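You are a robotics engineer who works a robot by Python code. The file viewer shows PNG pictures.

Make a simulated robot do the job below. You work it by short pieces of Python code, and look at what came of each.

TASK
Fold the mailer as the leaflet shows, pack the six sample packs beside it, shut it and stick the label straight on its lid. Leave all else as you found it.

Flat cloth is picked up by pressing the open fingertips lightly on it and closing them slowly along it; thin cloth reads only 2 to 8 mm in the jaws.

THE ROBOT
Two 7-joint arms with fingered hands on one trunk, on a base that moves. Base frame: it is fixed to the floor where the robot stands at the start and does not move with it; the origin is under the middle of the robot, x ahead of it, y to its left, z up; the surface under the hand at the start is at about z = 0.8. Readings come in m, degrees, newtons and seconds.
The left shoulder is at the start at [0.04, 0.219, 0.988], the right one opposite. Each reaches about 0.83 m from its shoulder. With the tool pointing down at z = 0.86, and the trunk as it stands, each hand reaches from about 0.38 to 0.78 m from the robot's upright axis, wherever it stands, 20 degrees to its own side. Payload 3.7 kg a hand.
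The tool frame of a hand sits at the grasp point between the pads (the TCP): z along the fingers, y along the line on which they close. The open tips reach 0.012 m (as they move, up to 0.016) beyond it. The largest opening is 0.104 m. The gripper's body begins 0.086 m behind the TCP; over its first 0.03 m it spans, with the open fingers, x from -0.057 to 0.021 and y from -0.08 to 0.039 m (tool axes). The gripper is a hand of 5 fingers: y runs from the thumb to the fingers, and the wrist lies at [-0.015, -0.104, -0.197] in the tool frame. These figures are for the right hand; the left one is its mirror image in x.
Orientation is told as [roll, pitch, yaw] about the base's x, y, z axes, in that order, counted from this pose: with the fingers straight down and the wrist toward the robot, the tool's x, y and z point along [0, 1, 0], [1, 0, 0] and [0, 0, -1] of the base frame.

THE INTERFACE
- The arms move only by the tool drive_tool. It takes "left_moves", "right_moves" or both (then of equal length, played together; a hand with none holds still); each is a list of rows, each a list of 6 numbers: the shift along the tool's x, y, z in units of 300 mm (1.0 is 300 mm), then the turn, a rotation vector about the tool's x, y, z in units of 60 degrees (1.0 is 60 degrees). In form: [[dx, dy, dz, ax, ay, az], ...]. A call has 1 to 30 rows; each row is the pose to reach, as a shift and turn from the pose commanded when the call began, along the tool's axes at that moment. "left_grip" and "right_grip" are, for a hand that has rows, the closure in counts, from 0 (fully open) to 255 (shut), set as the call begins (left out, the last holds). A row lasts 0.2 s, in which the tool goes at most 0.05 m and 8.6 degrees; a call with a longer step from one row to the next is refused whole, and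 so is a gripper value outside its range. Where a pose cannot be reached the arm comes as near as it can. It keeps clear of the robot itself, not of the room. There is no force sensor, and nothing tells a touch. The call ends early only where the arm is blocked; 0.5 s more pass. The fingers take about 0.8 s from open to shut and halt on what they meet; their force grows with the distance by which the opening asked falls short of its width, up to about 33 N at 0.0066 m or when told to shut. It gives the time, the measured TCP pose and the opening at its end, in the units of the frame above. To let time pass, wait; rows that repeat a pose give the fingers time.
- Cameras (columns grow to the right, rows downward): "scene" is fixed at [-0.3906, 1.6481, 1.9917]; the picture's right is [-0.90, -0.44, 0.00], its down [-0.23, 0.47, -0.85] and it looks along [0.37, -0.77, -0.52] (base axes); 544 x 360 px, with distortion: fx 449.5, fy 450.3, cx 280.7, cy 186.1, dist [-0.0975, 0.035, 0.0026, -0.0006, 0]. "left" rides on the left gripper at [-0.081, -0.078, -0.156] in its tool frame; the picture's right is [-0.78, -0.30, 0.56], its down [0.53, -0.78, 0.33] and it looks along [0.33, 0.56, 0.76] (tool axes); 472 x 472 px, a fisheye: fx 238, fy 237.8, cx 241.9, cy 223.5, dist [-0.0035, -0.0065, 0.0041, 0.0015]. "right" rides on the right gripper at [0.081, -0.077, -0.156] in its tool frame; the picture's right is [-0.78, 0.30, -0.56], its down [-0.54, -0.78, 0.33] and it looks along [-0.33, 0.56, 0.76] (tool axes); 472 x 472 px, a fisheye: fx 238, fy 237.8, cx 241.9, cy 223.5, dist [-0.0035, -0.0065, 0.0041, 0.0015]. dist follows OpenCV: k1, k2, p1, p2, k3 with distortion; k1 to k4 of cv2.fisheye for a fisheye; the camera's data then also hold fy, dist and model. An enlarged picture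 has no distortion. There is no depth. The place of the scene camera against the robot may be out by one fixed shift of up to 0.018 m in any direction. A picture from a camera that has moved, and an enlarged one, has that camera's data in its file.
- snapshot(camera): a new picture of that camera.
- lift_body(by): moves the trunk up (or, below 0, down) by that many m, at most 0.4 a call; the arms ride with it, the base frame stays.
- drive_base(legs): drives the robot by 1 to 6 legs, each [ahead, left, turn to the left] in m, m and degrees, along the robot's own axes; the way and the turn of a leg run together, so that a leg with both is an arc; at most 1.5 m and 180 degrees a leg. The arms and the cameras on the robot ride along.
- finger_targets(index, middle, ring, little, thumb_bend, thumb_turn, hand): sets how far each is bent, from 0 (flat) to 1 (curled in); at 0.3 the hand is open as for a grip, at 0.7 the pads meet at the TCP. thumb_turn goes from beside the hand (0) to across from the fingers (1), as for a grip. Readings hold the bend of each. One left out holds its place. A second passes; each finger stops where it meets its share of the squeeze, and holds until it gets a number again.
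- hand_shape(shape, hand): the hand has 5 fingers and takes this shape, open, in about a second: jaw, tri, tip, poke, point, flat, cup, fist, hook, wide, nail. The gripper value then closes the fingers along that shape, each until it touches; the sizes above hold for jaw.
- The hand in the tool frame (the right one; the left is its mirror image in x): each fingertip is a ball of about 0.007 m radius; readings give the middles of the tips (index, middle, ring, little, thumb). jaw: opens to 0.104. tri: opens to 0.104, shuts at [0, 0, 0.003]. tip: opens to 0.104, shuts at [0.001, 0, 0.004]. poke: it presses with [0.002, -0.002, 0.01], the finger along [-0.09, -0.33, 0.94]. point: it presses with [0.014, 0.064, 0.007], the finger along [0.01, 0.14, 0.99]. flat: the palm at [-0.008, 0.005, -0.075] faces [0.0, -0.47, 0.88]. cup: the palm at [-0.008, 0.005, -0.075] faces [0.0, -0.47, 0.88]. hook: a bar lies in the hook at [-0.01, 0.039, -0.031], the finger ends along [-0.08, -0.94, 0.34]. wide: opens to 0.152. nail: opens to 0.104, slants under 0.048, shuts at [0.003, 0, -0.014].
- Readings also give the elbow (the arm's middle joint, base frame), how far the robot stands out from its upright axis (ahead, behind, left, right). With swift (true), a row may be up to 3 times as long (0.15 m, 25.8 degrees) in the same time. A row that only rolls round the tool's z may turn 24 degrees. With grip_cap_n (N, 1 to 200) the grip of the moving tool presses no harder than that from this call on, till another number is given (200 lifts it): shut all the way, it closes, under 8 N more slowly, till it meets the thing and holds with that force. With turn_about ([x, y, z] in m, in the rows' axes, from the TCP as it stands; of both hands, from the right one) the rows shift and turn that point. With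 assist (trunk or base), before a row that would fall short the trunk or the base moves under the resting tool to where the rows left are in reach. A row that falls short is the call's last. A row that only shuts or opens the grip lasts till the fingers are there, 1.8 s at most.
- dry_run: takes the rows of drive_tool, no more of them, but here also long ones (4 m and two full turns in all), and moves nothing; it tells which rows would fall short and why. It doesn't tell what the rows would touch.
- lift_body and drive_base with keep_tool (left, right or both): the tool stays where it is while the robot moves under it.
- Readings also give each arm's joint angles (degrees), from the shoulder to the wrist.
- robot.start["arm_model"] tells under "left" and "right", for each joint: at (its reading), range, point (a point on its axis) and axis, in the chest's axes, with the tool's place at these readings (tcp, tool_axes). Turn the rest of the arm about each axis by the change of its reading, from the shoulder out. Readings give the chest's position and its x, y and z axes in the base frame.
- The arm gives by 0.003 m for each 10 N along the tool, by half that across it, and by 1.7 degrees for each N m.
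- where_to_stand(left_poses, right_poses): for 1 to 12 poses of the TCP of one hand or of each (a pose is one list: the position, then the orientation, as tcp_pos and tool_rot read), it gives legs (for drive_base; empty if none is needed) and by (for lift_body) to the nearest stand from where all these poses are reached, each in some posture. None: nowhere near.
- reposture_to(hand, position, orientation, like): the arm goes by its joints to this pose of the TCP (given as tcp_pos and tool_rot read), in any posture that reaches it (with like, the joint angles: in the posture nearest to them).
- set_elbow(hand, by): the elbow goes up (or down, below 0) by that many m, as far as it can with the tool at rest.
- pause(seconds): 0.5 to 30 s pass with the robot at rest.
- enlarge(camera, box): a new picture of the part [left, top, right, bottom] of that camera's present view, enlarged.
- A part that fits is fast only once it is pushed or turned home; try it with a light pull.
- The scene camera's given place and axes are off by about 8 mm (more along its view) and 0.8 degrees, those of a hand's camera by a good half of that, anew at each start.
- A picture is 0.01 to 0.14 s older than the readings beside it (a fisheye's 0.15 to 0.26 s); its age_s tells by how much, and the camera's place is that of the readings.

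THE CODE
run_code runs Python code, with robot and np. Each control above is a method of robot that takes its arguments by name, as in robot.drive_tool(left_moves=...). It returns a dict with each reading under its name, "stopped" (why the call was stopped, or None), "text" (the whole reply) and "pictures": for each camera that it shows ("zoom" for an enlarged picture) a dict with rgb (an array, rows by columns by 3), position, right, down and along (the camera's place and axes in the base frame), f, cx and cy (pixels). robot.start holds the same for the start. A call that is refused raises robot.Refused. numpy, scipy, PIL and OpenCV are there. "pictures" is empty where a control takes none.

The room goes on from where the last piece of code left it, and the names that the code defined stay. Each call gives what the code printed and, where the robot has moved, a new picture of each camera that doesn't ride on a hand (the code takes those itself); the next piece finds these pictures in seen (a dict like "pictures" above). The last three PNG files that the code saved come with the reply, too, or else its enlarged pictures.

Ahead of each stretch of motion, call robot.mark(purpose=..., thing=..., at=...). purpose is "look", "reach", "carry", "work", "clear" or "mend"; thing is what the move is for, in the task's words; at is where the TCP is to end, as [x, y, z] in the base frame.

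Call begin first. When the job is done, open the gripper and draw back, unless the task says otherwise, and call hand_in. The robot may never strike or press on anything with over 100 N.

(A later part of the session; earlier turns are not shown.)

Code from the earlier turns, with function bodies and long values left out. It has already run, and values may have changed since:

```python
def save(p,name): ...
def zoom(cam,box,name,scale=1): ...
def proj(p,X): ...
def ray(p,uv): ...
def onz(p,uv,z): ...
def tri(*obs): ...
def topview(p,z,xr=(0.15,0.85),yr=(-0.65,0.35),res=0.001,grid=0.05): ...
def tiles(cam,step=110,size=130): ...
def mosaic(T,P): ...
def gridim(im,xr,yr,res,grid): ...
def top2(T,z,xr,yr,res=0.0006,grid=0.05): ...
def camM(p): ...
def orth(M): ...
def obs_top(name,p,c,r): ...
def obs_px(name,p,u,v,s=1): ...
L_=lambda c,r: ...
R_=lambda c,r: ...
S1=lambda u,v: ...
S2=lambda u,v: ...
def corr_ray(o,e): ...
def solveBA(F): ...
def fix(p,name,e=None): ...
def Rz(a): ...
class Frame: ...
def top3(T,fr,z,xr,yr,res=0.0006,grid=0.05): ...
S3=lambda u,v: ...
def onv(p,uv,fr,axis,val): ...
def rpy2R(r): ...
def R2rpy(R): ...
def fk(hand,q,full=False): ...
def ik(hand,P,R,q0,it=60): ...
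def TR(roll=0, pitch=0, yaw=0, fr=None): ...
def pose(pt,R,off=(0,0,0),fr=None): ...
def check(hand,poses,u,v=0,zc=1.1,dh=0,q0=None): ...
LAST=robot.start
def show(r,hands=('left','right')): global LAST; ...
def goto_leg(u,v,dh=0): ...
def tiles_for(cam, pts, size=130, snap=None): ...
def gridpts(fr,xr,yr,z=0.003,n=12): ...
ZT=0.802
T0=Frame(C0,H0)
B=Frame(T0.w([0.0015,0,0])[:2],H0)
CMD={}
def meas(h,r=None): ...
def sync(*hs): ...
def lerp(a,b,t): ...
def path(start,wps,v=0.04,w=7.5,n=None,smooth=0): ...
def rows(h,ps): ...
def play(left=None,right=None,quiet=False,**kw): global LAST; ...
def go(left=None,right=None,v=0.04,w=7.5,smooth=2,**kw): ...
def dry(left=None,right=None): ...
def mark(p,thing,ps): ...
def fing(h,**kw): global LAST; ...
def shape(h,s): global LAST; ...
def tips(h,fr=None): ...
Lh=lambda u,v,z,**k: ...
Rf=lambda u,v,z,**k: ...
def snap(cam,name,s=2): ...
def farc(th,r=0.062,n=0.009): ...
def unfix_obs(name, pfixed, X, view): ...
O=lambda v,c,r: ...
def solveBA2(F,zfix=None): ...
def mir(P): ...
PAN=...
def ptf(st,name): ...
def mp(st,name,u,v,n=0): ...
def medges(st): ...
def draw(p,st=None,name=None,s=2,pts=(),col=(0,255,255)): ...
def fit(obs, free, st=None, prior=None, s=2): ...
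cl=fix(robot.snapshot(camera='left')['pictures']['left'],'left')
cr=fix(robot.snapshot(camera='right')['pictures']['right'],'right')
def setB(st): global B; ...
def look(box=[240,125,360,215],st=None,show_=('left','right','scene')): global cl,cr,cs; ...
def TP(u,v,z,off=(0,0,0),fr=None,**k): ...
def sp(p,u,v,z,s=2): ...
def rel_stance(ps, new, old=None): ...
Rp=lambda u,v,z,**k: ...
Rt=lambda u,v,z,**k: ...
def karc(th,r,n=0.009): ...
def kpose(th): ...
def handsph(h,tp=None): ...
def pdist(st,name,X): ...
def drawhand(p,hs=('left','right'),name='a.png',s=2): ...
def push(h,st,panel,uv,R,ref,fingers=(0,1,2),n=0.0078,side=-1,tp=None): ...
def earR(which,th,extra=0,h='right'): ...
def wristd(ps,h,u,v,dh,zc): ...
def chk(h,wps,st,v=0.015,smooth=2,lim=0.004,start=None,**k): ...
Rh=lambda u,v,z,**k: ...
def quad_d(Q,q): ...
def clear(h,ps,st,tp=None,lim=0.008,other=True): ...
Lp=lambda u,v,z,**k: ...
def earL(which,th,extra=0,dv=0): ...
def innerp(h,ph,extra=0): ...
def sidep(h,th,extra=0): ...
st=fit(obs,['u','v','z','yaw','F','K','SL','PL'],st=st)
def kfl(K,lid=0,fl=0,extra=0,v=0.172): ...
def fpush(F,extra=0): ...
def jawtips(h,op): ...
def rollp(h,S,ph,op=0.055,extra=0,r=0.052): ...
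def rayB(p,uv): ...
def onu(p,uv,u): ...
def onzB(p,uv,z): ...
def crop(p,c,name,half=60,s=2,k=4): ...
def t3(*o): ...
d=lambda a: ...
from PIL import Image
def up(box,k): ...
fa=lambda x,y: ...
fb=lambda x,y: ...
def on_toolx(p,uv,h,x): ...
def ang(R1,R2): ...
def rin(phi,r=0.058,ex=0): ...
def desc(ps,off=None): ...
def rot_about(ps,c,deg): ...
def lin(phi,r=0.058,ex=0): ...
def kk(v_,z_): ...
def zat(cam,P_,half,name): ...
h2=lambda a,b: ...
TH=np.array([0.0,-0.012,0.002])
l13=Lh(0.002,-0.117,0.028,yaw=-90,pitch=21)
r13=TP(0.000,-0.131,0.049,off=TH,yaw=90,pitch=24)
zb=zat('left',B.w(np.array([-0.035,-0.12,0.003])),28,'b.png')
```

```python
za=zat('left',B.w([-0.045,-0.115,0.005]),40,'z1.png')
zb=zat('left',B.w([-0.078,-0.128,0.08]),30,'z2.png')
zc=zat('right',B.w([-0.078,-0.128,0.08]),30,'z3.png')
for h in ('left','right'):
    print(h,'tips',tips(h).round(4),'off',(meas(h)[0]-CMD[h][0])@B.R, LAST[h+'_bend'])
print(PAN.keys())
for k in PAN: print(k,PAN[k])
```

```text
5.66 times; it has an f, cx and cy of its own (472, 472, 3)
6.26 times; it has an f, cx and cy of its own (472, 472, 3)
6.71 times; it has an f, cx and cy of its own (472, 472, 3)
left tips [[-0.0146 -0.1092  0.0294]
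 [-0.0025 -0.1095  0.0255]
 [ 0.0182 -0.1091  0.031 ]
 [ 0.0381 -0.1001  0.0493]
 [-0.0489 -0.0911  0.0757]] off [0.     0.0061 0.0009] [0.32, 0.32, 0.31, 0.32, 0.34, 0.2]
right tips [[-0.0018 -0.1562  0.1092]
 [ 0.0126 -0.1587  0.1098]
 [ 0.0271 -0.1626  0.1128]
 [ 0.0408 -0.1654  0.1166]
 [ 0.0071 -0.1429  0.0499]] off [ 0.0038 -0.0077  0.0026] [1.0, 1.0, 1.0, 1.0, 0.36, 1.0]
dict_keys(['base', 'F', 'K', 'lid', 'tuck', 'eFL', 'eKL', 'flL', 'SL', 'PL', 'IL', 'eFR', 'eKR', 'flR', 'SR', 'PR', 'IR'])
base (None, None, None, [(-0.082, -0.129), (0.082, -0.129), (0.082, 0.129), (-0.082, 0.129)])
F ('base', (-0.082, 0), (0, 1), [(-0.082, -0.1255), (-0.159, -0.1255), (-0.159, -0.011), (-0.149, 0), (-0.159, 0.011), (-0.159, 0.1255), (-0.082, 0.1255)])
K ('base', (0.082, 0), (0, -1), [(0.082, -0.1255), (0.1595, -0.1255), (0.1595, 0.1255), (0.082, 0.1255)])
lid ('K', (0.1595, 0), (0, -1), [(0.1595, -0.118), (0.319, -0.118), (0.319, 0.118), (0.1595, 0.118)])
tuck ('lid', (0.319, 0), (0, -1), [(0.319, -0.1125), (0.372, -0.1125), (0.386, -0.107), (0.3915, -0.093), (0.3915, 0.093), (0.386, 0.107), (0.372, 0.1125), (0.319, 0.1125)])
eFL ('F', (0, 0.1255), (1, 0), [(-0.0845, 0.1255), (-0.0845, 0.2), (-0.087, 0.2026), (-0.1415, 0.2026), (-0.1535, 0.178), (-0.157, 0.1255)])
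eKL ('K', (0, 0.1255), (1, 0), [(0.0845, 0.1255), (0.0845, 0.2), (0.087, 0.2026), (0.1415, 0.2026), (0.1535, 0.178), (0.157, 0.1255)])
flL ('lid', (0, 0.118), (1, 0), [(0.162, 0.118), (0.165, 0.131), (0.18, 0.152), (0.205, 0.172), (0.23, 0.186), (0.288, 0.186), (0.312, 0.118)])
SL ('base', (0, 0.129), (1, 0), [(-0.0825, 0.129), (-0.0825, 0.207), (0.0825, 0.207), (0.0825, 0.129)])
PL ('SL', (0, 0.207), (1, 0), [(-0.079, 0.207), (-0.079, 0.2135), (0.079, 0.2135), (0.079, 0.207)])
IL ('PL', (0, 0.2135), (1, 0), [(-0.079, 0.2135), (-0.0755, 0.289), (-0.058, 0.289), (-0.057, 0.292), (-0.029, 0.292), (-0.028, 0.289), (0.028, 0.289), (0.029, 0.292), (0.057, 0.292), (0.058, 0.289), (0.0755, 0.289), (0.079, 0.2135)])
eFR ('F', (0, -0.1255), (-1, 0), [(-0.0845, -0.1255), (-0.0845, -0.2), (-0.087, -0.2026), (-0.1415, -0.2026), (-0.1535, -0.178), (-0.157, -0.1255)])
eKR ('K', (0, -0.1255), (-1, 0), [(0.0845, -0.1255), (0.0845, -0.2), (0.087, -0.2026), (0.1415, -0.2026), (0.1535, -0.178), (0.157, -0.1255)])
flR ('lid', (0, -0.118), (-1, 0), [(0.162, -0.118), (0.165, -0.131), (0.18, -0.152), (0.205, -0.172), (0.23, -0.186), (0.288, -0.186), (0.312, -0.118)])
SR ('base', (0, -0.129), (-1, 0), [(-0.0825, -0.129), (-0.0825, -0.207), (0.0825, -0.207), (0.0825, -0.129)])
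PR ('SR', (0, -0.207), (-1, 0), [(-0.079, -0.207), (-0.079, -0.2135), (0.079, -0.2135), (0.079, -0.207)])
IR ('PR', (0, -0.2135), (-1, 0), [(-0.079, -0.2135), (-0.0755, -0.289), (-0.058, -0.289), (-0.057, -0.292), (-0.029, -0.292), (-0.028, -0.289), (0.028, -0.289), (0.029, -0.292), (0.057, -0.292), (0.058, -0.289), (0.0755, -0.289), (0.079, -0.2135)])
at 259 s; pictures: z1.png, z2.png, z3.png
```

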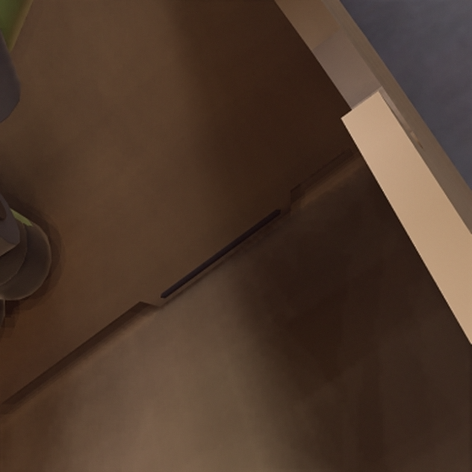

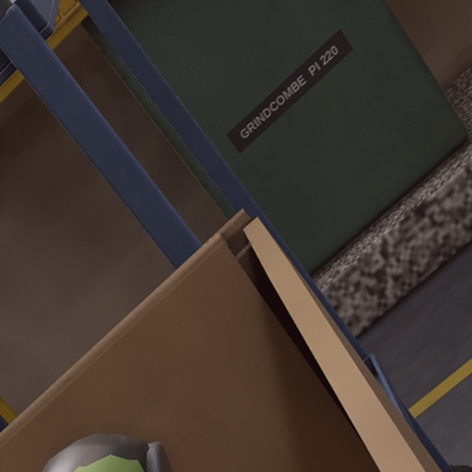

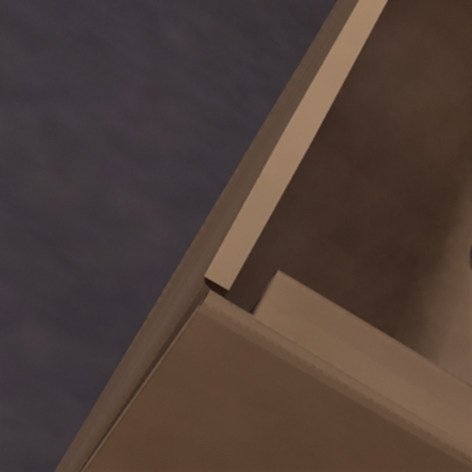

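```python
Lt=Lh(0.002,-0.119,0.038,yaw=-90,pitch=21)
Rt=TP(0,-0.131,0.046,off=TH,yaw=90,pitch=24)
mark('mend','right inner wall of the mailer',Lt)
play(left=path(CMD['left'],[Lt],n=5),right=path(CMD['right'],[Rt],n=5))
look(show_=())
za=zat('left',B.w([-0.045,-0.115,0.005]),40,'z1.png')
zb=zat('left',B.w([-0.078,-0.128,0.08]),30,'z2.png')
draw(cr,None,'b.png')
for h in ('left','right'):
    print(h,'tips',tips(h).round(4),'off',(meas(h)[0]-CMD[h][0])@B.R, LAST[h+'_bend'])
```

```text
t 260.3 stopped: None | base [-0.2027, -0.0808, -13.9] chest z 1.1278
  left tcp(T) [-0.0912 -0.0208  0.0195] rpy(T) [ -0.1 -20.8 -89.5] w 0.0451 fingers q [ 54  28 -61  79 103 -53 -58] elb [-0.29  0.35  0.17]
  right tcp(T) [-0.0788 -0.0923  0.0565] rpy(T) [ -0.3 -23.5  89.5] w 0.0464 fingers q [ 64  33 -68  68 126 -66 -78] elb [-0.34 -0.38  0.21]
   off cmd(T) [-0.0003  0.007  -0.0009] 0.4 deg
   off cmd(T) [ 0.0031 -0.0065  0.0038] 0.9 deg
5.64 times; it has an f, cx and cy of its own (472, 472, 3)
6.38 times; it has an f, cx and cy of its own (472, 472, 3)
left tips [[-0.0148 -0.1125  0.0392]
 [ 0.0097 -0.1134  0.0406]
 [ 0.0214 -0.1121  0.0421]
 [ 0.038  -0.101   0.0574]
 [-0.0491 -0.0925  0.0838]] off [-0.0003  0.007  -0.0009] [0.29, 0.29, 0.29, 0.32, 0.34, 0.2]
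right tips [[-0.0025 -0.155   0.1075]
 [ 0.0118 -0.1575  0.108 ]
 [ 0.0264 -0.1614  0.1111]
 [ 0.04   -0.1643  0.1149]
 [ 0.0064 -0.1418  0.0481]] off [ 0.0031 -0.0065  0.0038] [1.0, 1.0, 1.0, 1.0, 0.36, 1.0]
at 261 s; pictures: scene, z1.png, z2.png, b.png
```

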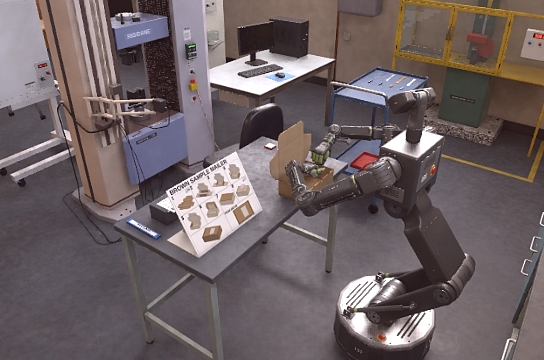

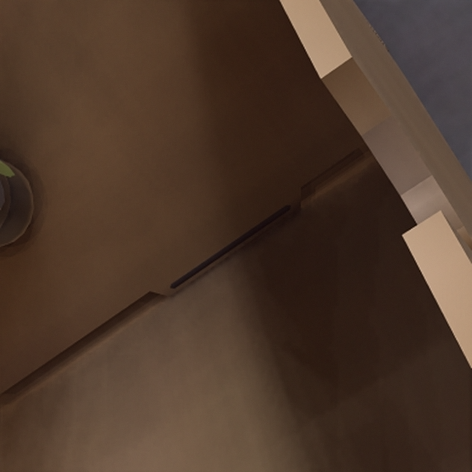

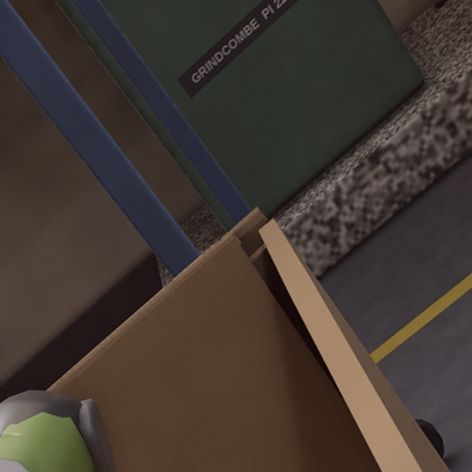

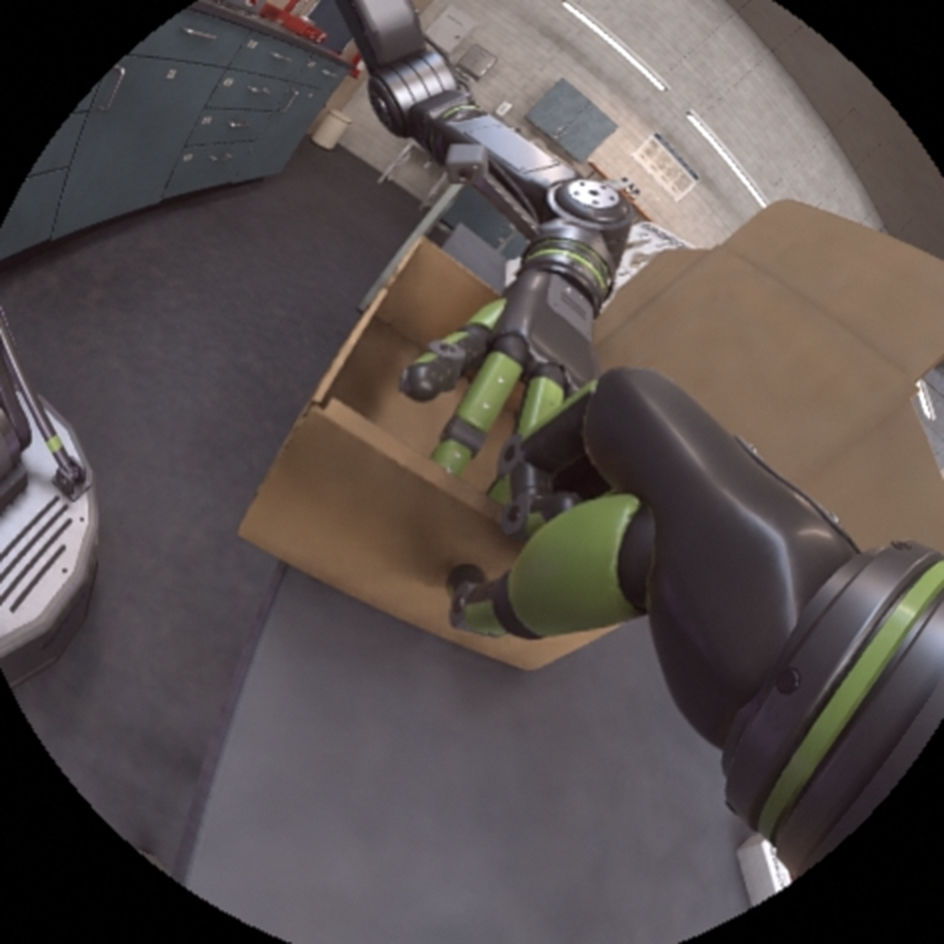

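```python
for c in [(172,286),(290,208)]:
    print('tab',B.l(onz(za,c,ZT+0.005)).round(4))
z3=zat('right',B.w([-0.078,-0.128,0.08]),30,'z3.png')
z4=zat('right',B.w([-0.08,-0.135,0.0]),30,'z4.png')
z5=zat('right',B.w([0.085,-0.131,0.0]),30,'z5.png')
```

```text
tab [-0.027  -0.1213  0.005 ]
tab [-0.0523 -0.1211  0.005 ]
6.78 times; it has an f, cx and cy of its own (472, 472, 3)
5.39 times; it has an f, cx and cy of its own (472, 472, 3)
5.91 times; it has an f, cx and cy of its own (472, 472, 3)
at 261 s; pictures: z3.png, z4.png, z5.png
```

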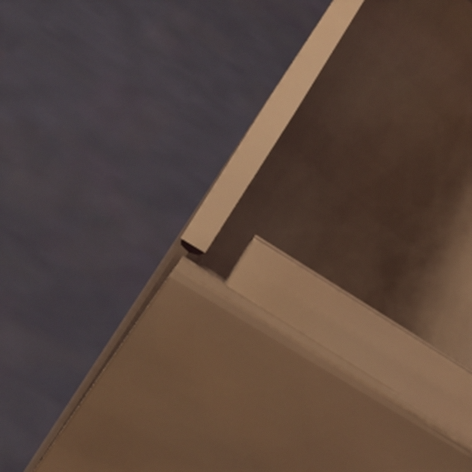

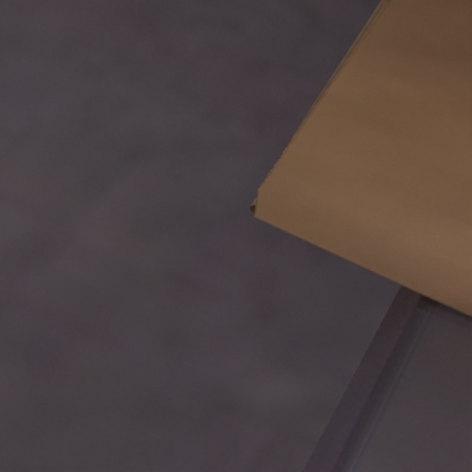

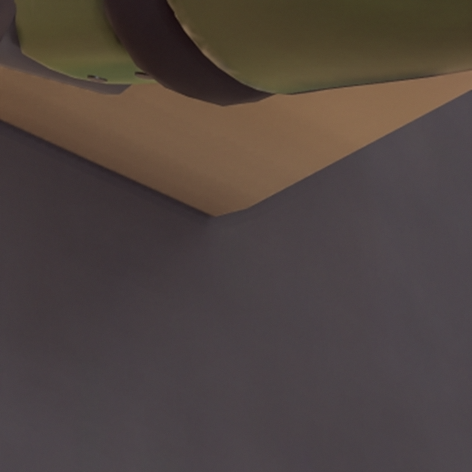

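```python
print('base front',B.l(onz(z4,(254,216),ZT+0.003)).round(4))
print('base back',B.l(onz(z5,(215,216),ZT+0.003)).round(4))
print('S top corner',t3((zb,(257,208)),(z3,(186,257))))
print('P inner corner',t3((zb,(235,237)),(z3,(255,236))))
print('F top corner out',t3((zb,(273,220)),(z3,(182,240))))
print('F top corner in',t3((zb,(259,231)),(z3,(203,252))))
print(cl['position'],B.l(cl['position']),B.l(cr['position']))
```

```text
base front [-0.0817 -0.1371  0.003 ]
base back [ 0.0793 -0.1335  0.003 ]
S top corner (array([-0.0813, -0.1385,  0.0833]), ([0.0014, 0.0014],))
P inner corner (array([-0.0775, -0.1313,  0.084 ]), ([0.0014, 0.0014],))
F top corner out (array([-0.0823, -0.1347,  0.0818]), ([0.0015, 0.0015],))
F top corner in (array([-0.0802, -0.1346,  0.0818]), ([0.0016, 0.0016],))
[ 0.2274 -0.0599  0.9356] [-0.0934  0.0742  0.1336] [-0.0819 -0.2565  0.1715]
at 261 s; pictures: none, as the robot has not moved
```

```python
st['v']=st['v']-0.0052; st['yaw']=1.4; st['u']=st['u']-0.001
st['PR']=88; st['IR']=81
L1=Lh(0.002,-0.109,0.036,yaw=-90,pitch=19); L2=Lh(0.002,-0.1035,0.0115,yaw=-90,pitch=15); L3=Lh(0.002,-0.116,0.0105,yaw=-90,pitch=15)
R1=TP(0,-0.1365,0.049,off=TH,yaw=90,pitch=24); R3=TP(0,-0.130,0.048,off=TH,yaw=90,pitch=24)
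for p in (L1,L2,L3): print(clear('left',p,st,lim=0.012))
```

```text
['IR~f1 1', 'HAND f1~f1 7']
['base~f0 5', 'IR~f1 1', 'table~f0 7']
['base~f0 4', 'eFR~f0 7', 'eKR~f1 5', 'SR~f1 7', 'IR~f1 -8', 'table~f0 6', 'HAND f1~th 11']
at 261 s; pictures: none, as the robot has not moved
```

```python
mark('mend','right inner wall of the mailer',L3)
Lp_=path(CMD['left'],[L1],n=1)+path(L1,[L2],n=3)+path(L2,[L3],n=3)
Rp_=[R1]*4+path(R1,[R3],n=3)
play(left=Lp_,right=Rp_)
def rep():
    for h in ('left','right'):
        print(h,'tips',tips(h).round(4),'off',((meas(h)[0]-CMD[h][0])@B.R).round(4), LAST[h+'_bend'])
rep()
look(show_=())
za=zat('left',B.w([-0.045,-0.115,0.005]),40,'z1.png')
zb=zat('left',B.w([-0.078,-0.128,0.08]),30,'z2.png')
z3=zat('right',B.w([-0.078,-0.128,0.08]),30,'z3.png')
```

```text
t 262.6 stopped: None | base [-0.2027, -0.0808, -13.9] chest z 1.1285
  left tcp(T) [-0.0921 -0.0168 -0.0022] rpy(T) [ -0.1 -15.4 -89.7] w 0.0458 fingers q [ 55  27 -64  78  98 -54 -54] elb [-0.29  0.34  0.17]
  right tcp(T) [-0.08   -0.0911  0.0572] rpy(T) [ -0.2 -23.7  89.6] w 0.0458 fingers q [ 64  33 -68  68 126 -66 -78] elb [-0.34 -0.38  0.22]
   off cmd(T) [-0.0013  0.0065 -0.0011] 0.4 deg
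   off cmd(T) [ 0.0019 -0.0063  0.0025] 0.7 deg
left tips [[-0.017  -0.1077  0.0093]
 [ 0.0048 -0.1052  0.011 ]
 [ 0.02   -0.1079  0.0116]
 [ 0.0369 -0.1005  0.0313]
 [-0.0501 -0.0943  0.0584]] off [-0.0013  0.0065 -0.0011] [0.32, 0.34, 0.31, 0.32, 0.34, 0.2]
right tips [[-0.0036 -0.1539  0.1081]
 [ 0.0108 -0.1565  0.1086]
 [ 0.0253 -0.1603  0.1116]
 [ 0.039  -0.1632  0.1154]
 [ 0.0036 -0.1378  0.049 ]] off [ 0.0019 -0.0063  0.0025] [1.0, 1.0, 1.0, 1.0, 0.36, 1.0]
5.62 times; it has an f, cx and cy of its own (472, 472, 3)
5.70 times; it has an f, cx and cy of its own (472, 472, 3)
6.70 times; it has an f, cx and cy of its own (472, 472, 3)
at 263 s; pictures: scene, z1.png, z2.png, z3.png
```

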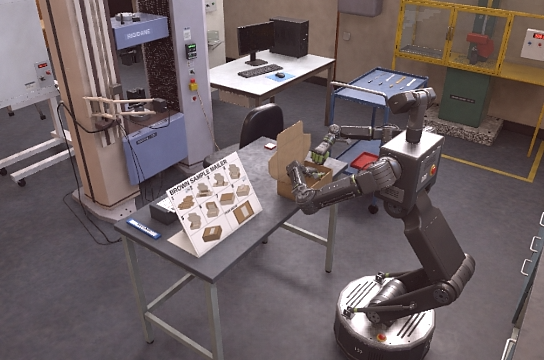

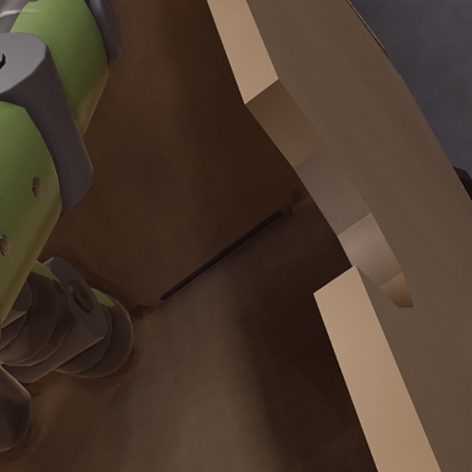

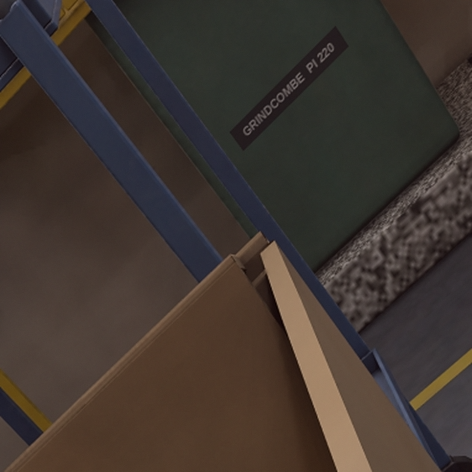

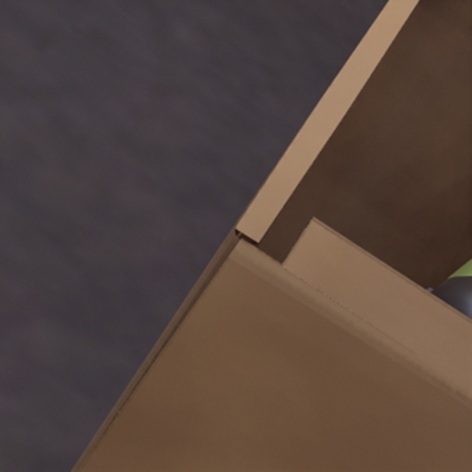

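```python
L4=Lh(0.002,-0.122,0.017,yaw=-90,pitch=15); R4=TP(0,-0.1295,0.046,off=TH,yaw=90,pitch=24)
mark('mend','right inner wall of the mailer',L4)
play(left=path(CMD['left'],[L4],n=4),right=path(CMD['right'],[R4],n=4))
rep()
look(show_=())
za=zat('left',B.w([-0.045,-0.115,0.005]),40,'z1.png')
zb=zat('left',B.w([-0.078,-0.128,0.08]),30,'z2.png')
z3=zat('right',B.w([-0.078,-0.128,0.08]),30,'z3.png')
```

```text
t 264.1 stopped: None | base [-0.2027, -0.0808, -13.9] chest z 1.13
  left tcp(T) [-0.0907 -0.0217  0.0018] rpy(T) [ -0.1 -14.5 -89.7] w 0.0442 fingers q [ 56  26 -65  78  97 -54 -53] elb [-0.28  0.34  0.17]
  right tcp(T) [-0.0797 -0.0911  0.0564] rpy(T) [ -0.2 -23.6  89.6] w 0.0454 fingers q [ 64  33 -68  68 126 -66 -78] elb [-0.34 -0.38  0.21]
   off cmd(T) [ 0.0001  0.0076 -0.0036] 0.5 deg
   off cmd(T) [ 0.0023 -0.0068  0.0037] 0.7 deg
left tips [[-0.0155 -0.1156  0.0153]
 [ 0.0043 -0.1115  0.0126]
 [ 0.0179 -0.1155  0.0173]
 [ 0.0383 -0.106   0.0345]
 [-0.0487 -0.1002  0.0617]] off [ 0.0002  0.0076 -0.0036] [0.3, 0.33, 0.29, 0.32, 0.34, 0.2]
right tips [[-0.0032 -0.1538  0.1073]
 [ 0.0112 -0.1563  0.1079]
 [ 0.0257 -0.1602  0.1109]
 [ 0.0394 -0.163   0.1147]
 [ 0.0043 -0.1378  0.0488]] off [ 0.0023 -0.0068  0.0037] [1.0, 1.0, 1.0, 1.0, 0.36, 1.0]
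5.62 times; it has an f, cx and cy of its own (472, 472, 3)
5.82 times; it has an f, cx and cy of its own (472, 472, 3)
6.73 times; it has an f, cx and cy of its own (472, 472, 3)
at 265 s; pictures: scene, z1.png, z2.png, z3.png
```

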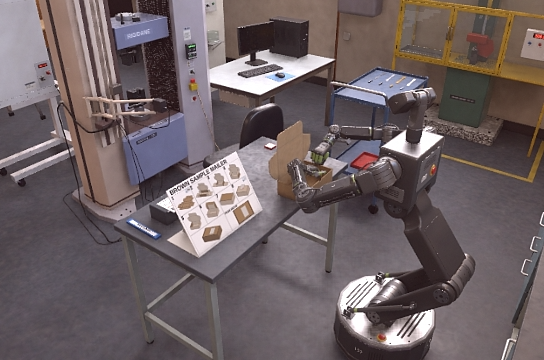

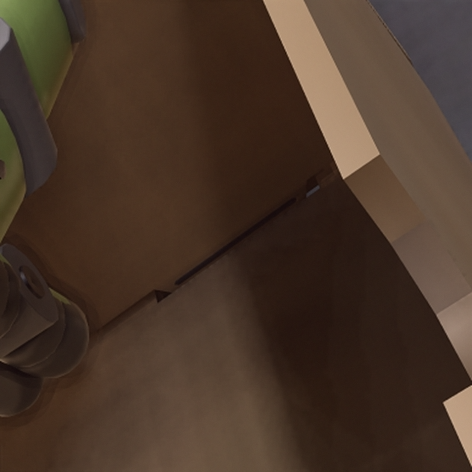

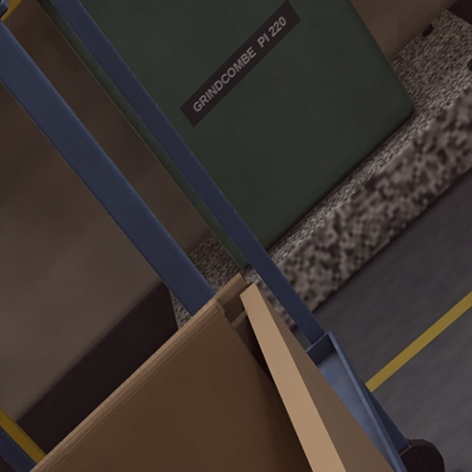

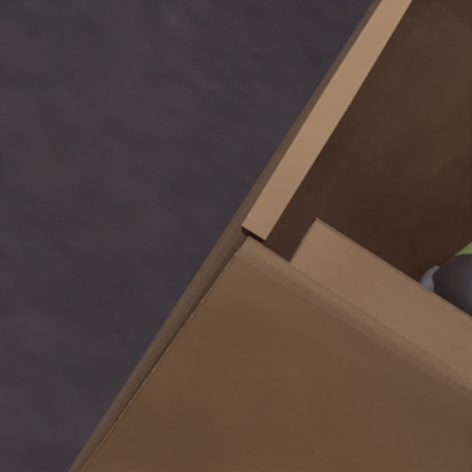

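```python
print(TH, LAST['right_fingertips'])
for v_ in (-0.126,-0.128,-0.13):
    p=kk(v_,0.052); print(v_,B.l(p[0]+p[1]@np.array(LAST['right_fingertips'][4])).round(4),B.l(p[0]+p[1]@TH).round(4))
print(B.l(CMD['right'][0]),B.l(meas('right')[0]))
```

```text
[ 0.    -0.012  0.002] [[0.005, -0.005, -0.0578], [-0.0094, -0.007, -0.0592], [-0.024, -0.0092, -0.0634], [-0.0377, -0.0102, -0.0679], [-0.0021, -0.0137, 0.0023]]
-0.126 [ 0.0051 -0.1386  0.0462] [ 0.003  -0.1371  0.047 ]
-0.128 [ 0.0051 -0.1406  0.0462] [ 0.003  -0.1391  0.047 ]
-0.13 [ 0.0051 -0.1426  0.0462] [ 0.003  -0.1411  0.047 ]
[-0.     -0.1194  0.0527] [ 0.0023 -0.1261  0.0564]
at 265 s; pictures: none, as the robot has not moved
```

```python
L5=Lh(0.002,-0.1185,0.0115,yaw=-90,pitch=15)
Ra=kk(-0.1228,0.054); Rb=kk(-0.1235,0.042)
mark('work','right inner wall of the mailer',Rb)
play(left=path(CMD['left'],[L5],n=3)+[L5]*3,right=path(CMD['right'],[Ra],n=3)+path(Ra,[Rb],n=3))
rep()
look(show_=())
za=zat('left',B.w([-0.045,-0.115,0.005]),40,'z1.png')
zb=zat('left',B.w([-0.078,-0.128,0.08]),30,'z2.png')
draw(cr,None,'b.png');
```

```text
t 266.8 stopped: None | base [-0.2027, -0.0809, -13.9] chest z 1.1303
  left tcp(T) [-0.0926 -0.0237 -0.0007] rpy(T) [  0.  -15.  -89.8] w 0.0455 fingers q [ 55  26 -64  78  98 -54 -54] elb [-0.29  0.34  0.17]
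  right tcp(T) [-0.0766 -0.0929  0.051 ] rpy(T) [ -0.8 -15.1  90.1] w 0.0443 fingers q [ 69  32 -74  69 120 -65 -73] elb [-0.33 -0.37  0.23]
   off cmd(T) [-0.0018  0.0021 -0.0006] 0.1 deg
   off cmd(T) [ 0.0023 -0.0044  0.009 ] 0.8 deg
left tips [[-0.0163 -0.1154  0.0112]
 [-0.005  -0.1123  0.0101]
 [ 0.0166 -0.1159  0.0149]
 [ 0.0363 -0.1077  0.0325]
 [-0.0508 -0.1015  0.0595]] off [-0.0018  0.0021 -0.0006] [0.3, 0.34, 0.3, 0.32, 0.34, 0.2]
right tips [[-0.0005 -0.1478  0.1054]
 [ 0.0139 -0.1502  0.1065]
 [ 0.0284 -0.1534  0.1101]
 [ 0.042  -0.1556  0.1144]
 [ 0.0073 -0.139   0.0469]] off [ 0.0023 -0.0045  0.009 ] [1.0, 1.0, 1.0, 1.0, 0.37, 1.0]
5.65 times; it has an f, cx and cy of its own (472, 472, 3)
5.84 times; it has an f, cx and cy of its own (472, 472, 3)
at 267 s; pictures: scene, z1.png, z2.png, b.png
```

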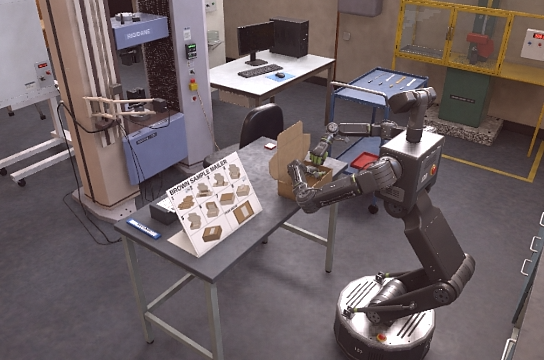

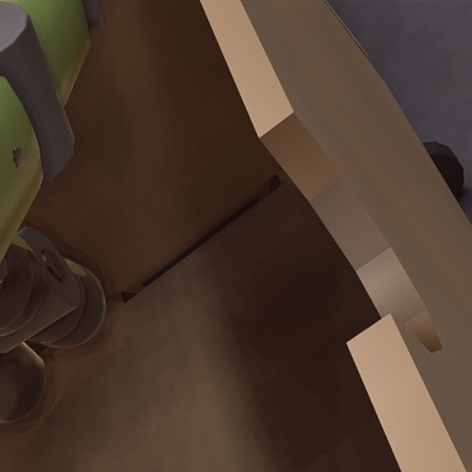

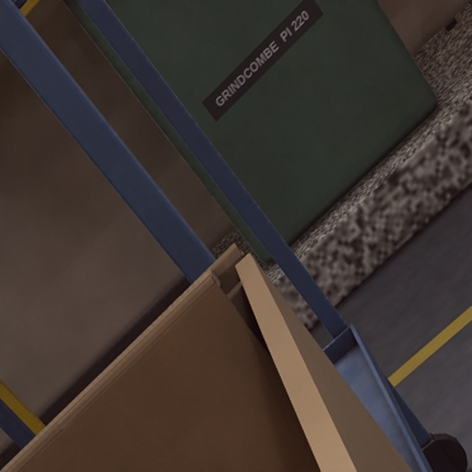

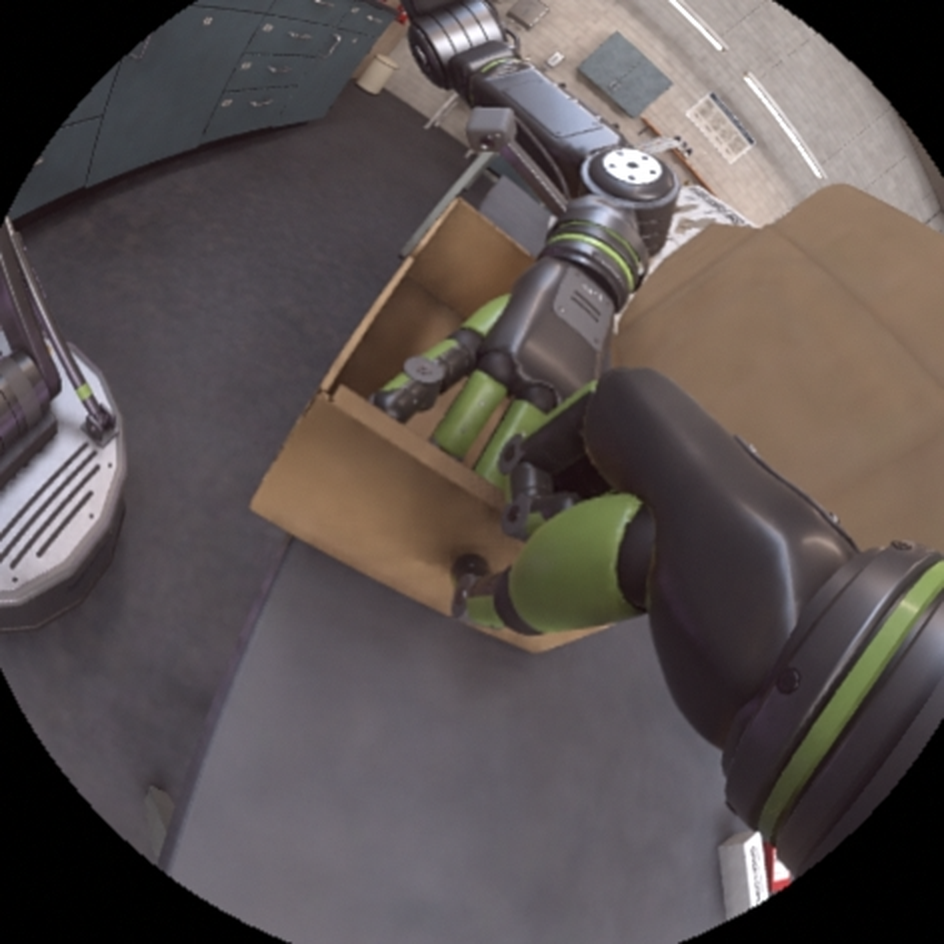

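```python
print(LAST['text'][:2500])
print([k for k in LAST.keys()])
s1=fix(zoom('scene',[105,140,225,270],'z1.png'),'scene')
s2=fix(zoom('scene',[100,90,400,360],'z2.png'),'scene')
```

```text
time_s: 266.8
left_tcp_pos: [0.288, -0.2043, 0.8013]
left_tool_rot: [0.0, -15.0, -99.1]
left_width: 0.0455
left_shape: fingers
left_bend: [0.3, 0.34, 0.3, 0.32, 0.34, 0.2]
left_fingertips: [[-0.0058, 0.0578, 0.0032], [0.0055, 0.0546, 0.0035], [0.0271, 0.0593, -0.0003], [0.0468, 0.056, -0.0194], [-0.0403, 0.0569, -0.0471]]
left_joint angles: [55.3, 26.1, -64.4, 77.5, 97.8, -54.1, -53.9]
left_elbow: [0.156, 0.1889, 0.9716]
right_tcp_pos: [0.2926, -0.2752, 0.853]
right_tool_rot: [-0.8, -15.1, 80.8]
right_width: 0.0443
right_shape: fingers
right_bend: [1.0, 1.0, 1.0, 1.0, 0.37, 1.0]
right_fingertips: [[0.005, -0.005, -0.0578], [-0.0094, -0.007, -0.0592], [-0.024, -0.0092, -0.0634], [-0.0377, -0.0102, -0.0679], [-0.002, -0.0117, 0.0011]]
right_joint angles: [68.7, 32.1, -73.6, 69.3, 120.0, -64.7, -72.6]
right_elbow: [-0.003, -0.5122, 1.0339]
left joints allow a turn about the tool's z of: [110.0, -210.0]
right joints allow a turn about the tool's z of: [40.0, -100.0]
trunk travel left (down, up): [-0.367, 0.105]
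robot x, y, heading: [-0.2027, -0.0809, -13.9]
stands out: [0.603, 0.363, 0.42, 0.447]
chest position: [-0.2015, -0.0772, 1.1303]
chest axes: [[0.9697, -0.2445, -0.0017], [0.2445, 0.9697, 0.0009], [0.0014, -0.0013, 1.0]]
['stopped', 'text', 'time_s', 'left_tcp_pos', 'left_tool_rot', 'left_width', 'left_shape', 'left_bend', 'left_fingertips', 'left_joint angles', 'left_elbow', 'right_tcp_pos', 'right_tool_rot', 'right_width', 'right_shape', 'right_bend', 'right_fingertips', 'right_joint angles', 'right_elbow', "left joints allow a turn about the tool's z of", "right joints allow a turn about the tool's z of", 'trunk travel left (down, up)', 'robot x, y, heading', 'stands out', 'chest position', 'chest axes', 'pictures']
2.72 times; it has an f, cx and cy of its own (358, 544, 3)
1.30 times; it has an f, cx and cy of its own (358, 544, 3)
at 267 s; pictures: z1.png, z2.png
```

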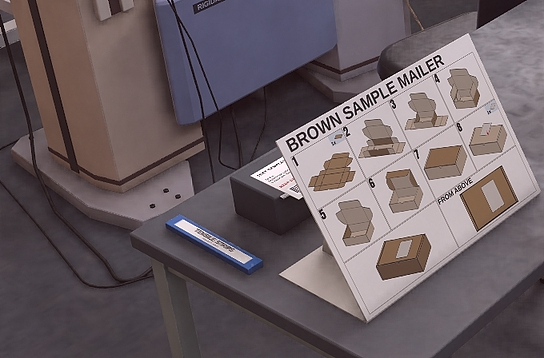

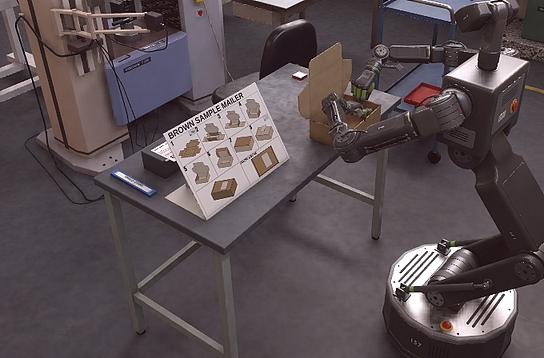

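```python
sb=fix(zoom('scene',[120,207,180,247],'z1.png',2),'scene')
sd=fix(zoom('scene',[143,190,203,230],'z2.png',2),'scene')
sr=fix(zoom('scene',[130,100,460,360],'z3.png',2),'scene')
```

```text
8.83 times; it has an f, cx and cy of its own (358, 544, 3)
8.91 times; it has an f, cx and cy of its own (358, 544, 3)
1.35 times; it has an f, cx and cy of its own (358, 544, 3)
at 267 s; pictures: z1.png, z2.png, z3.png
```

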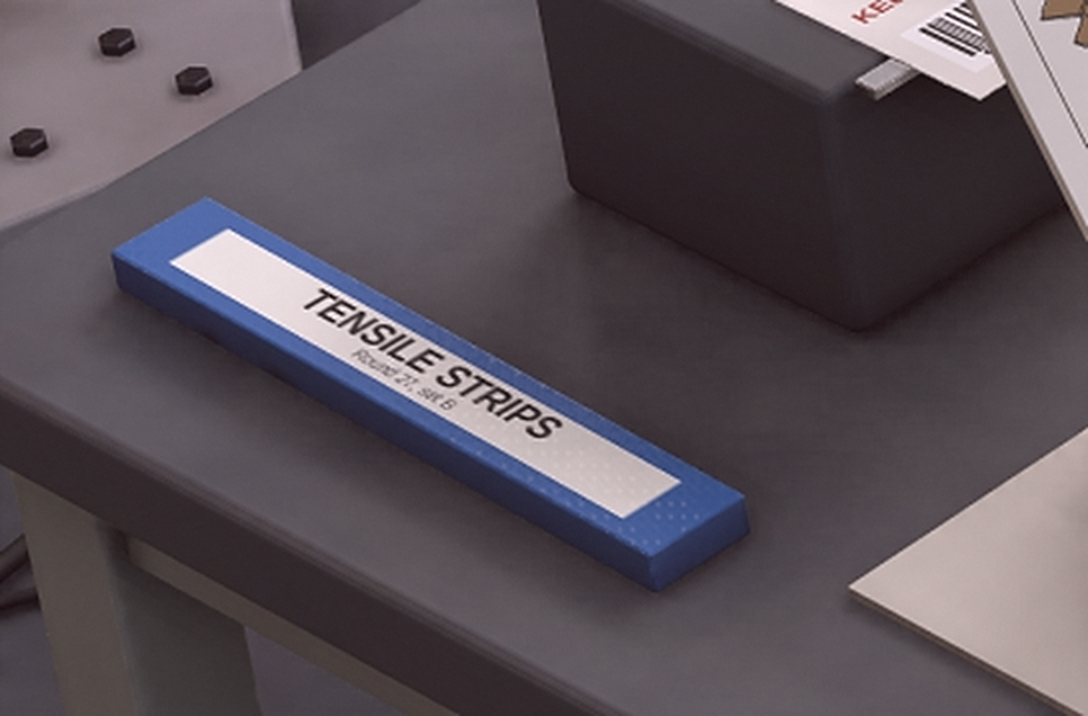

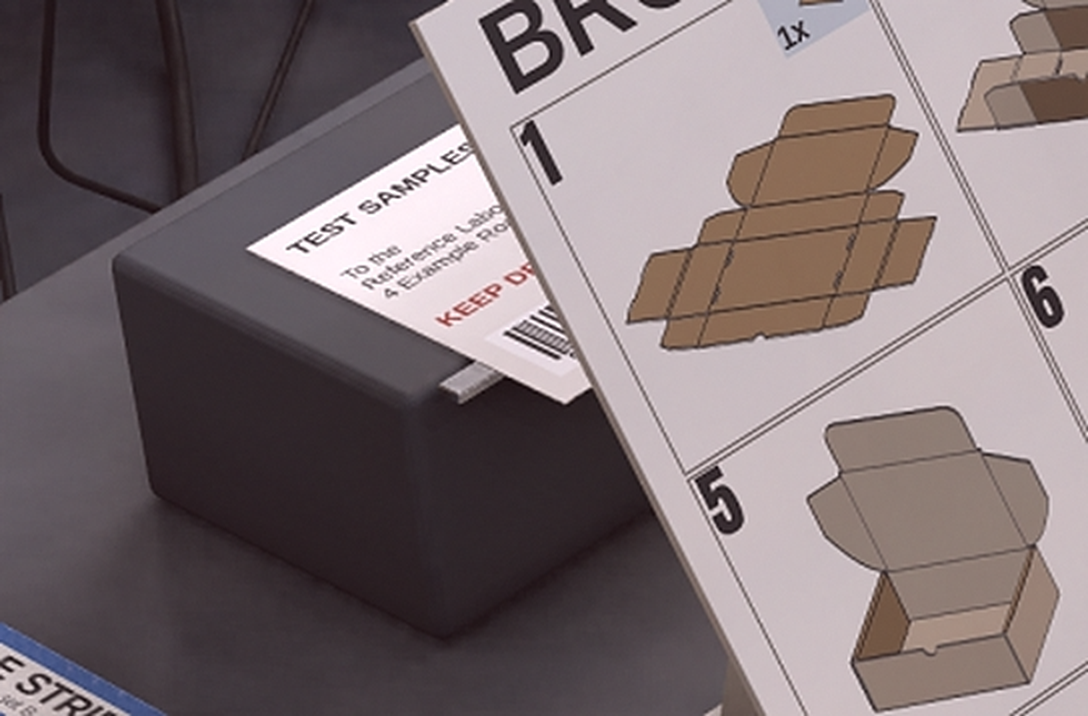

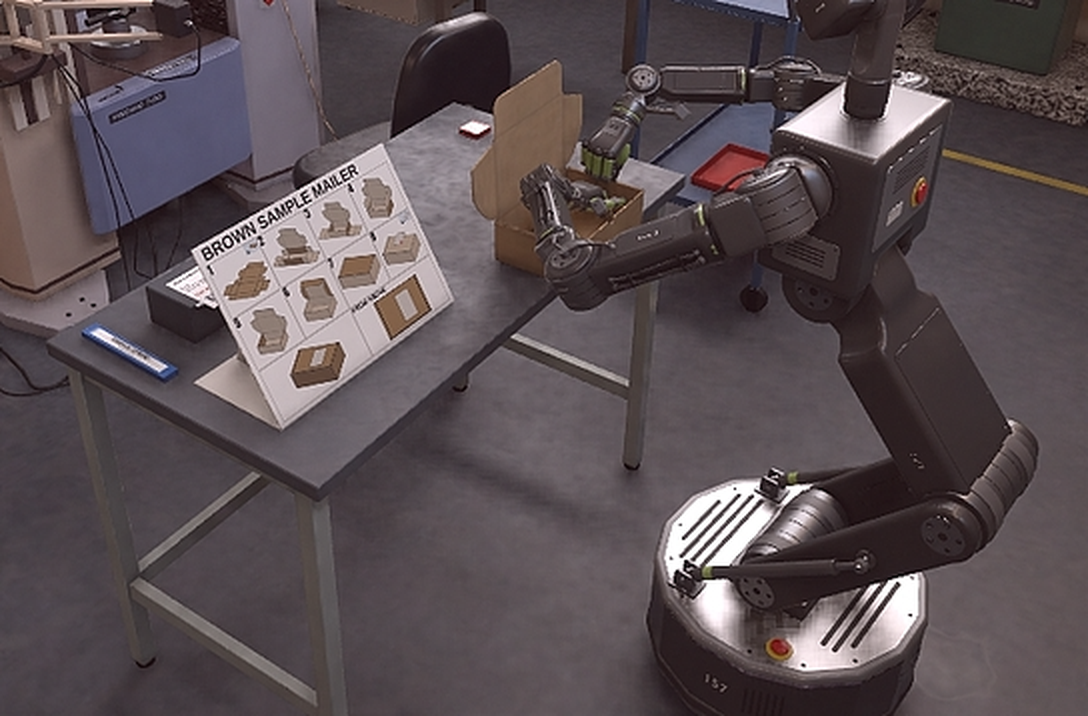

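```python
def onT(p,c,z,s=2): return T0.l(onz(p,((c[0]+.5)/s-.5,(c[1]+.5)/s-.5),ZT+z))
def vert(p,cb,ct,zb=0,s=2):
    b=onT(p,cb,zb,s); best=min(np.arange(-0.85,0.6,0.0005),key=lambda z:np.linalg.norm((onT(p,ct,z,s)-b)[:2])); return b.round(4),round(best,4)
print('blue',vert(sb,(657,591),(651,557)),vert(sb,(749,531),(744,496)),vert(sb,(117,285),(111,252)))
for c in [(651,557),(744,496),(207,198),(111,252)]: print(onT(sb,c,0.014).round(4))
print('disp',vert(sd,(442,638),(410,402)),vert(sd,(152,493),(113,262)))
for c in [(247,246),(567,404),(460,126),(460,402),(440,386)]: print(onT(sd,c,0.087).round(4))
print('foot plate',onT(sb,(850,587),0.003).round(3))
print('legs',onT(sr,(632,468),-ZT).round(3),onT(sr,(145,665),-ZT).round(3),onT(sr,(459,390),-ZT).round(3))
print('table corner',onT(sr,(319,487),0).round(3),onT(sr,(48,340),0).round(3),onT(sr,(686,175),0).round(3),onT(sr,(453,101),0).round(3))
ax=np.array([-0.2027,-0.0809])
for z in (0.22,0.27,0.32):
    print(z,[ (onz(sr,(c[0]/2,c[1]/2),z)[:2]-ax).round(3) for c in [(655,560),(925,575),(720,483),(830,682),(690,640)]])
print('chest',[ (onz(sr,(c[0]/2,c[1]/2),1.24)[:2]-ax).round(3) for c in [(778,125),(878,160),(950,100),(850,85)]])
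```

```text
blue (array([0.2204, 0.7572, 0.    ]), np.float64(0.0105)) (array([0.2199, 0.7284, 0.    ]), np.float64(0.0105)) (array([0.4251, 0.7511, 0.    ]), np.float64(0.01))
[0.2164 0.7601 0.014 ]
[0.2162 0.731  0.014 ]
[0.4193 0.7248 0.014 ]
[0.4203 0.7539 0.014 ]
disp (array([0.2581, 0.657 , 0.    ]), np.float64(0.0715)) (array([0.3641, 0.6566, 0.    ]), np.float64(0.071))
[0.3222 0.6471 0.087 ]
[0.2079 0.6495 0.087 ]
[0.3198 0.5786 0.087 ]
[0.2294 0.6637 0.087 ]
[0.2383 0.6618 0.087 ]
foot plate [0.181 0.732 0.003]
legs [-0.084 -0.296 -0.802] [ 0.428  0.765 -0.802] [ 0.432 -0.295 -0.802]
table corner [-0.133  0.791  0.   ] [0.465 0.789 0.   ] [-0.131 -0.333  0.   ] [ 0.472 -0.338  0.   ]
0.22 [array([0.252, 0.068]), array([-0.233, -0.123]), array([ 0.2  , -0.197]), array([-0.121,  0.206]), array([0.13 , 0.225])]
0.27 [array([0.239, 0.115]), array([-0.231, -0.071]), array([ 0.189, -0.143]), array([-0.123,  0.248]), array([0.121, 0.267])]
0.32 [array([0.227, 0.162]), array([-0.23 , -0.019]), array([ 0.178, -0.089]), array([-0.124,  0.291]), array([0.112, 0.309])]
chest [array([0.115, 0.165]), array([-0.032,  0.21 ]), array([-0.092, -0.03 ]), array([ 0.052, -0.018])]
at 267 s; pictures: none, as the robot has not moved
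```

```python
zr=fix(zoom('right',[345,400,415,470],'z1.png',2),'right')
sr2=zat('scene',T0.w([0.30,-0.23,0.01]),14,'z2.png')
Image.open('z2.png').resize((1088,int(1088*sr2['rgb'].shape[0]/sr2['rgb'].shape[1])),Image.LANCZOS).save('z2.png')
print(robot.start['arm_model']['left'])
```

```text
1.28 times; it has an f, cx and cy of its own (472, 472, 3)
12.43 times; it has an f, cx and cy of its own (358, 544, 3)
{'at': [92.48, -2.42, -47.23, 61.11, 37.27, -103.36, 42.97], 'range': [[-66.0, 170.0], [-23.0, 147.0], [-147.0, 147.0], [2.0, 144.0], [-164.0, 164.0], [-115.0, 115.0], [-172.0, 172.0]], 'point': [[0.0392, 0.1527, 0.0003], [0.0392, 0.2213, 0.0001], [0.1342, 0.2172, 0.0043], [0.3546, 0.1933, 0.0277], [0.4128, 0.1376, 0.0796], [0.4982, 0.006, 0.2021], [0.5314, 0.0059, 0.1582]], 'axis': [[0.0, -1.0, 0.0021], [-0.044, 0.0021, 0.999], [-0.9981, 0.0421, -0.0441], [0.0037, -0.6801, -0.7331], [-0.429, 0.6612, -0.6155], [-0.5441, -0.733, -0.4082], [-0.6024, 0.0026, 0.7982]], 'slides': [False, False, False, False, False, False, False], 'tcp': [0.6028, -0.0097, 0.005], 'tool_axes': [[0.0, 1.0, -0.0033], [1.0, 0.0, 0.0007], [0.0007, -0.0033, -1.0]]}
at 267 s; pictures: z1.png, z2.png
```

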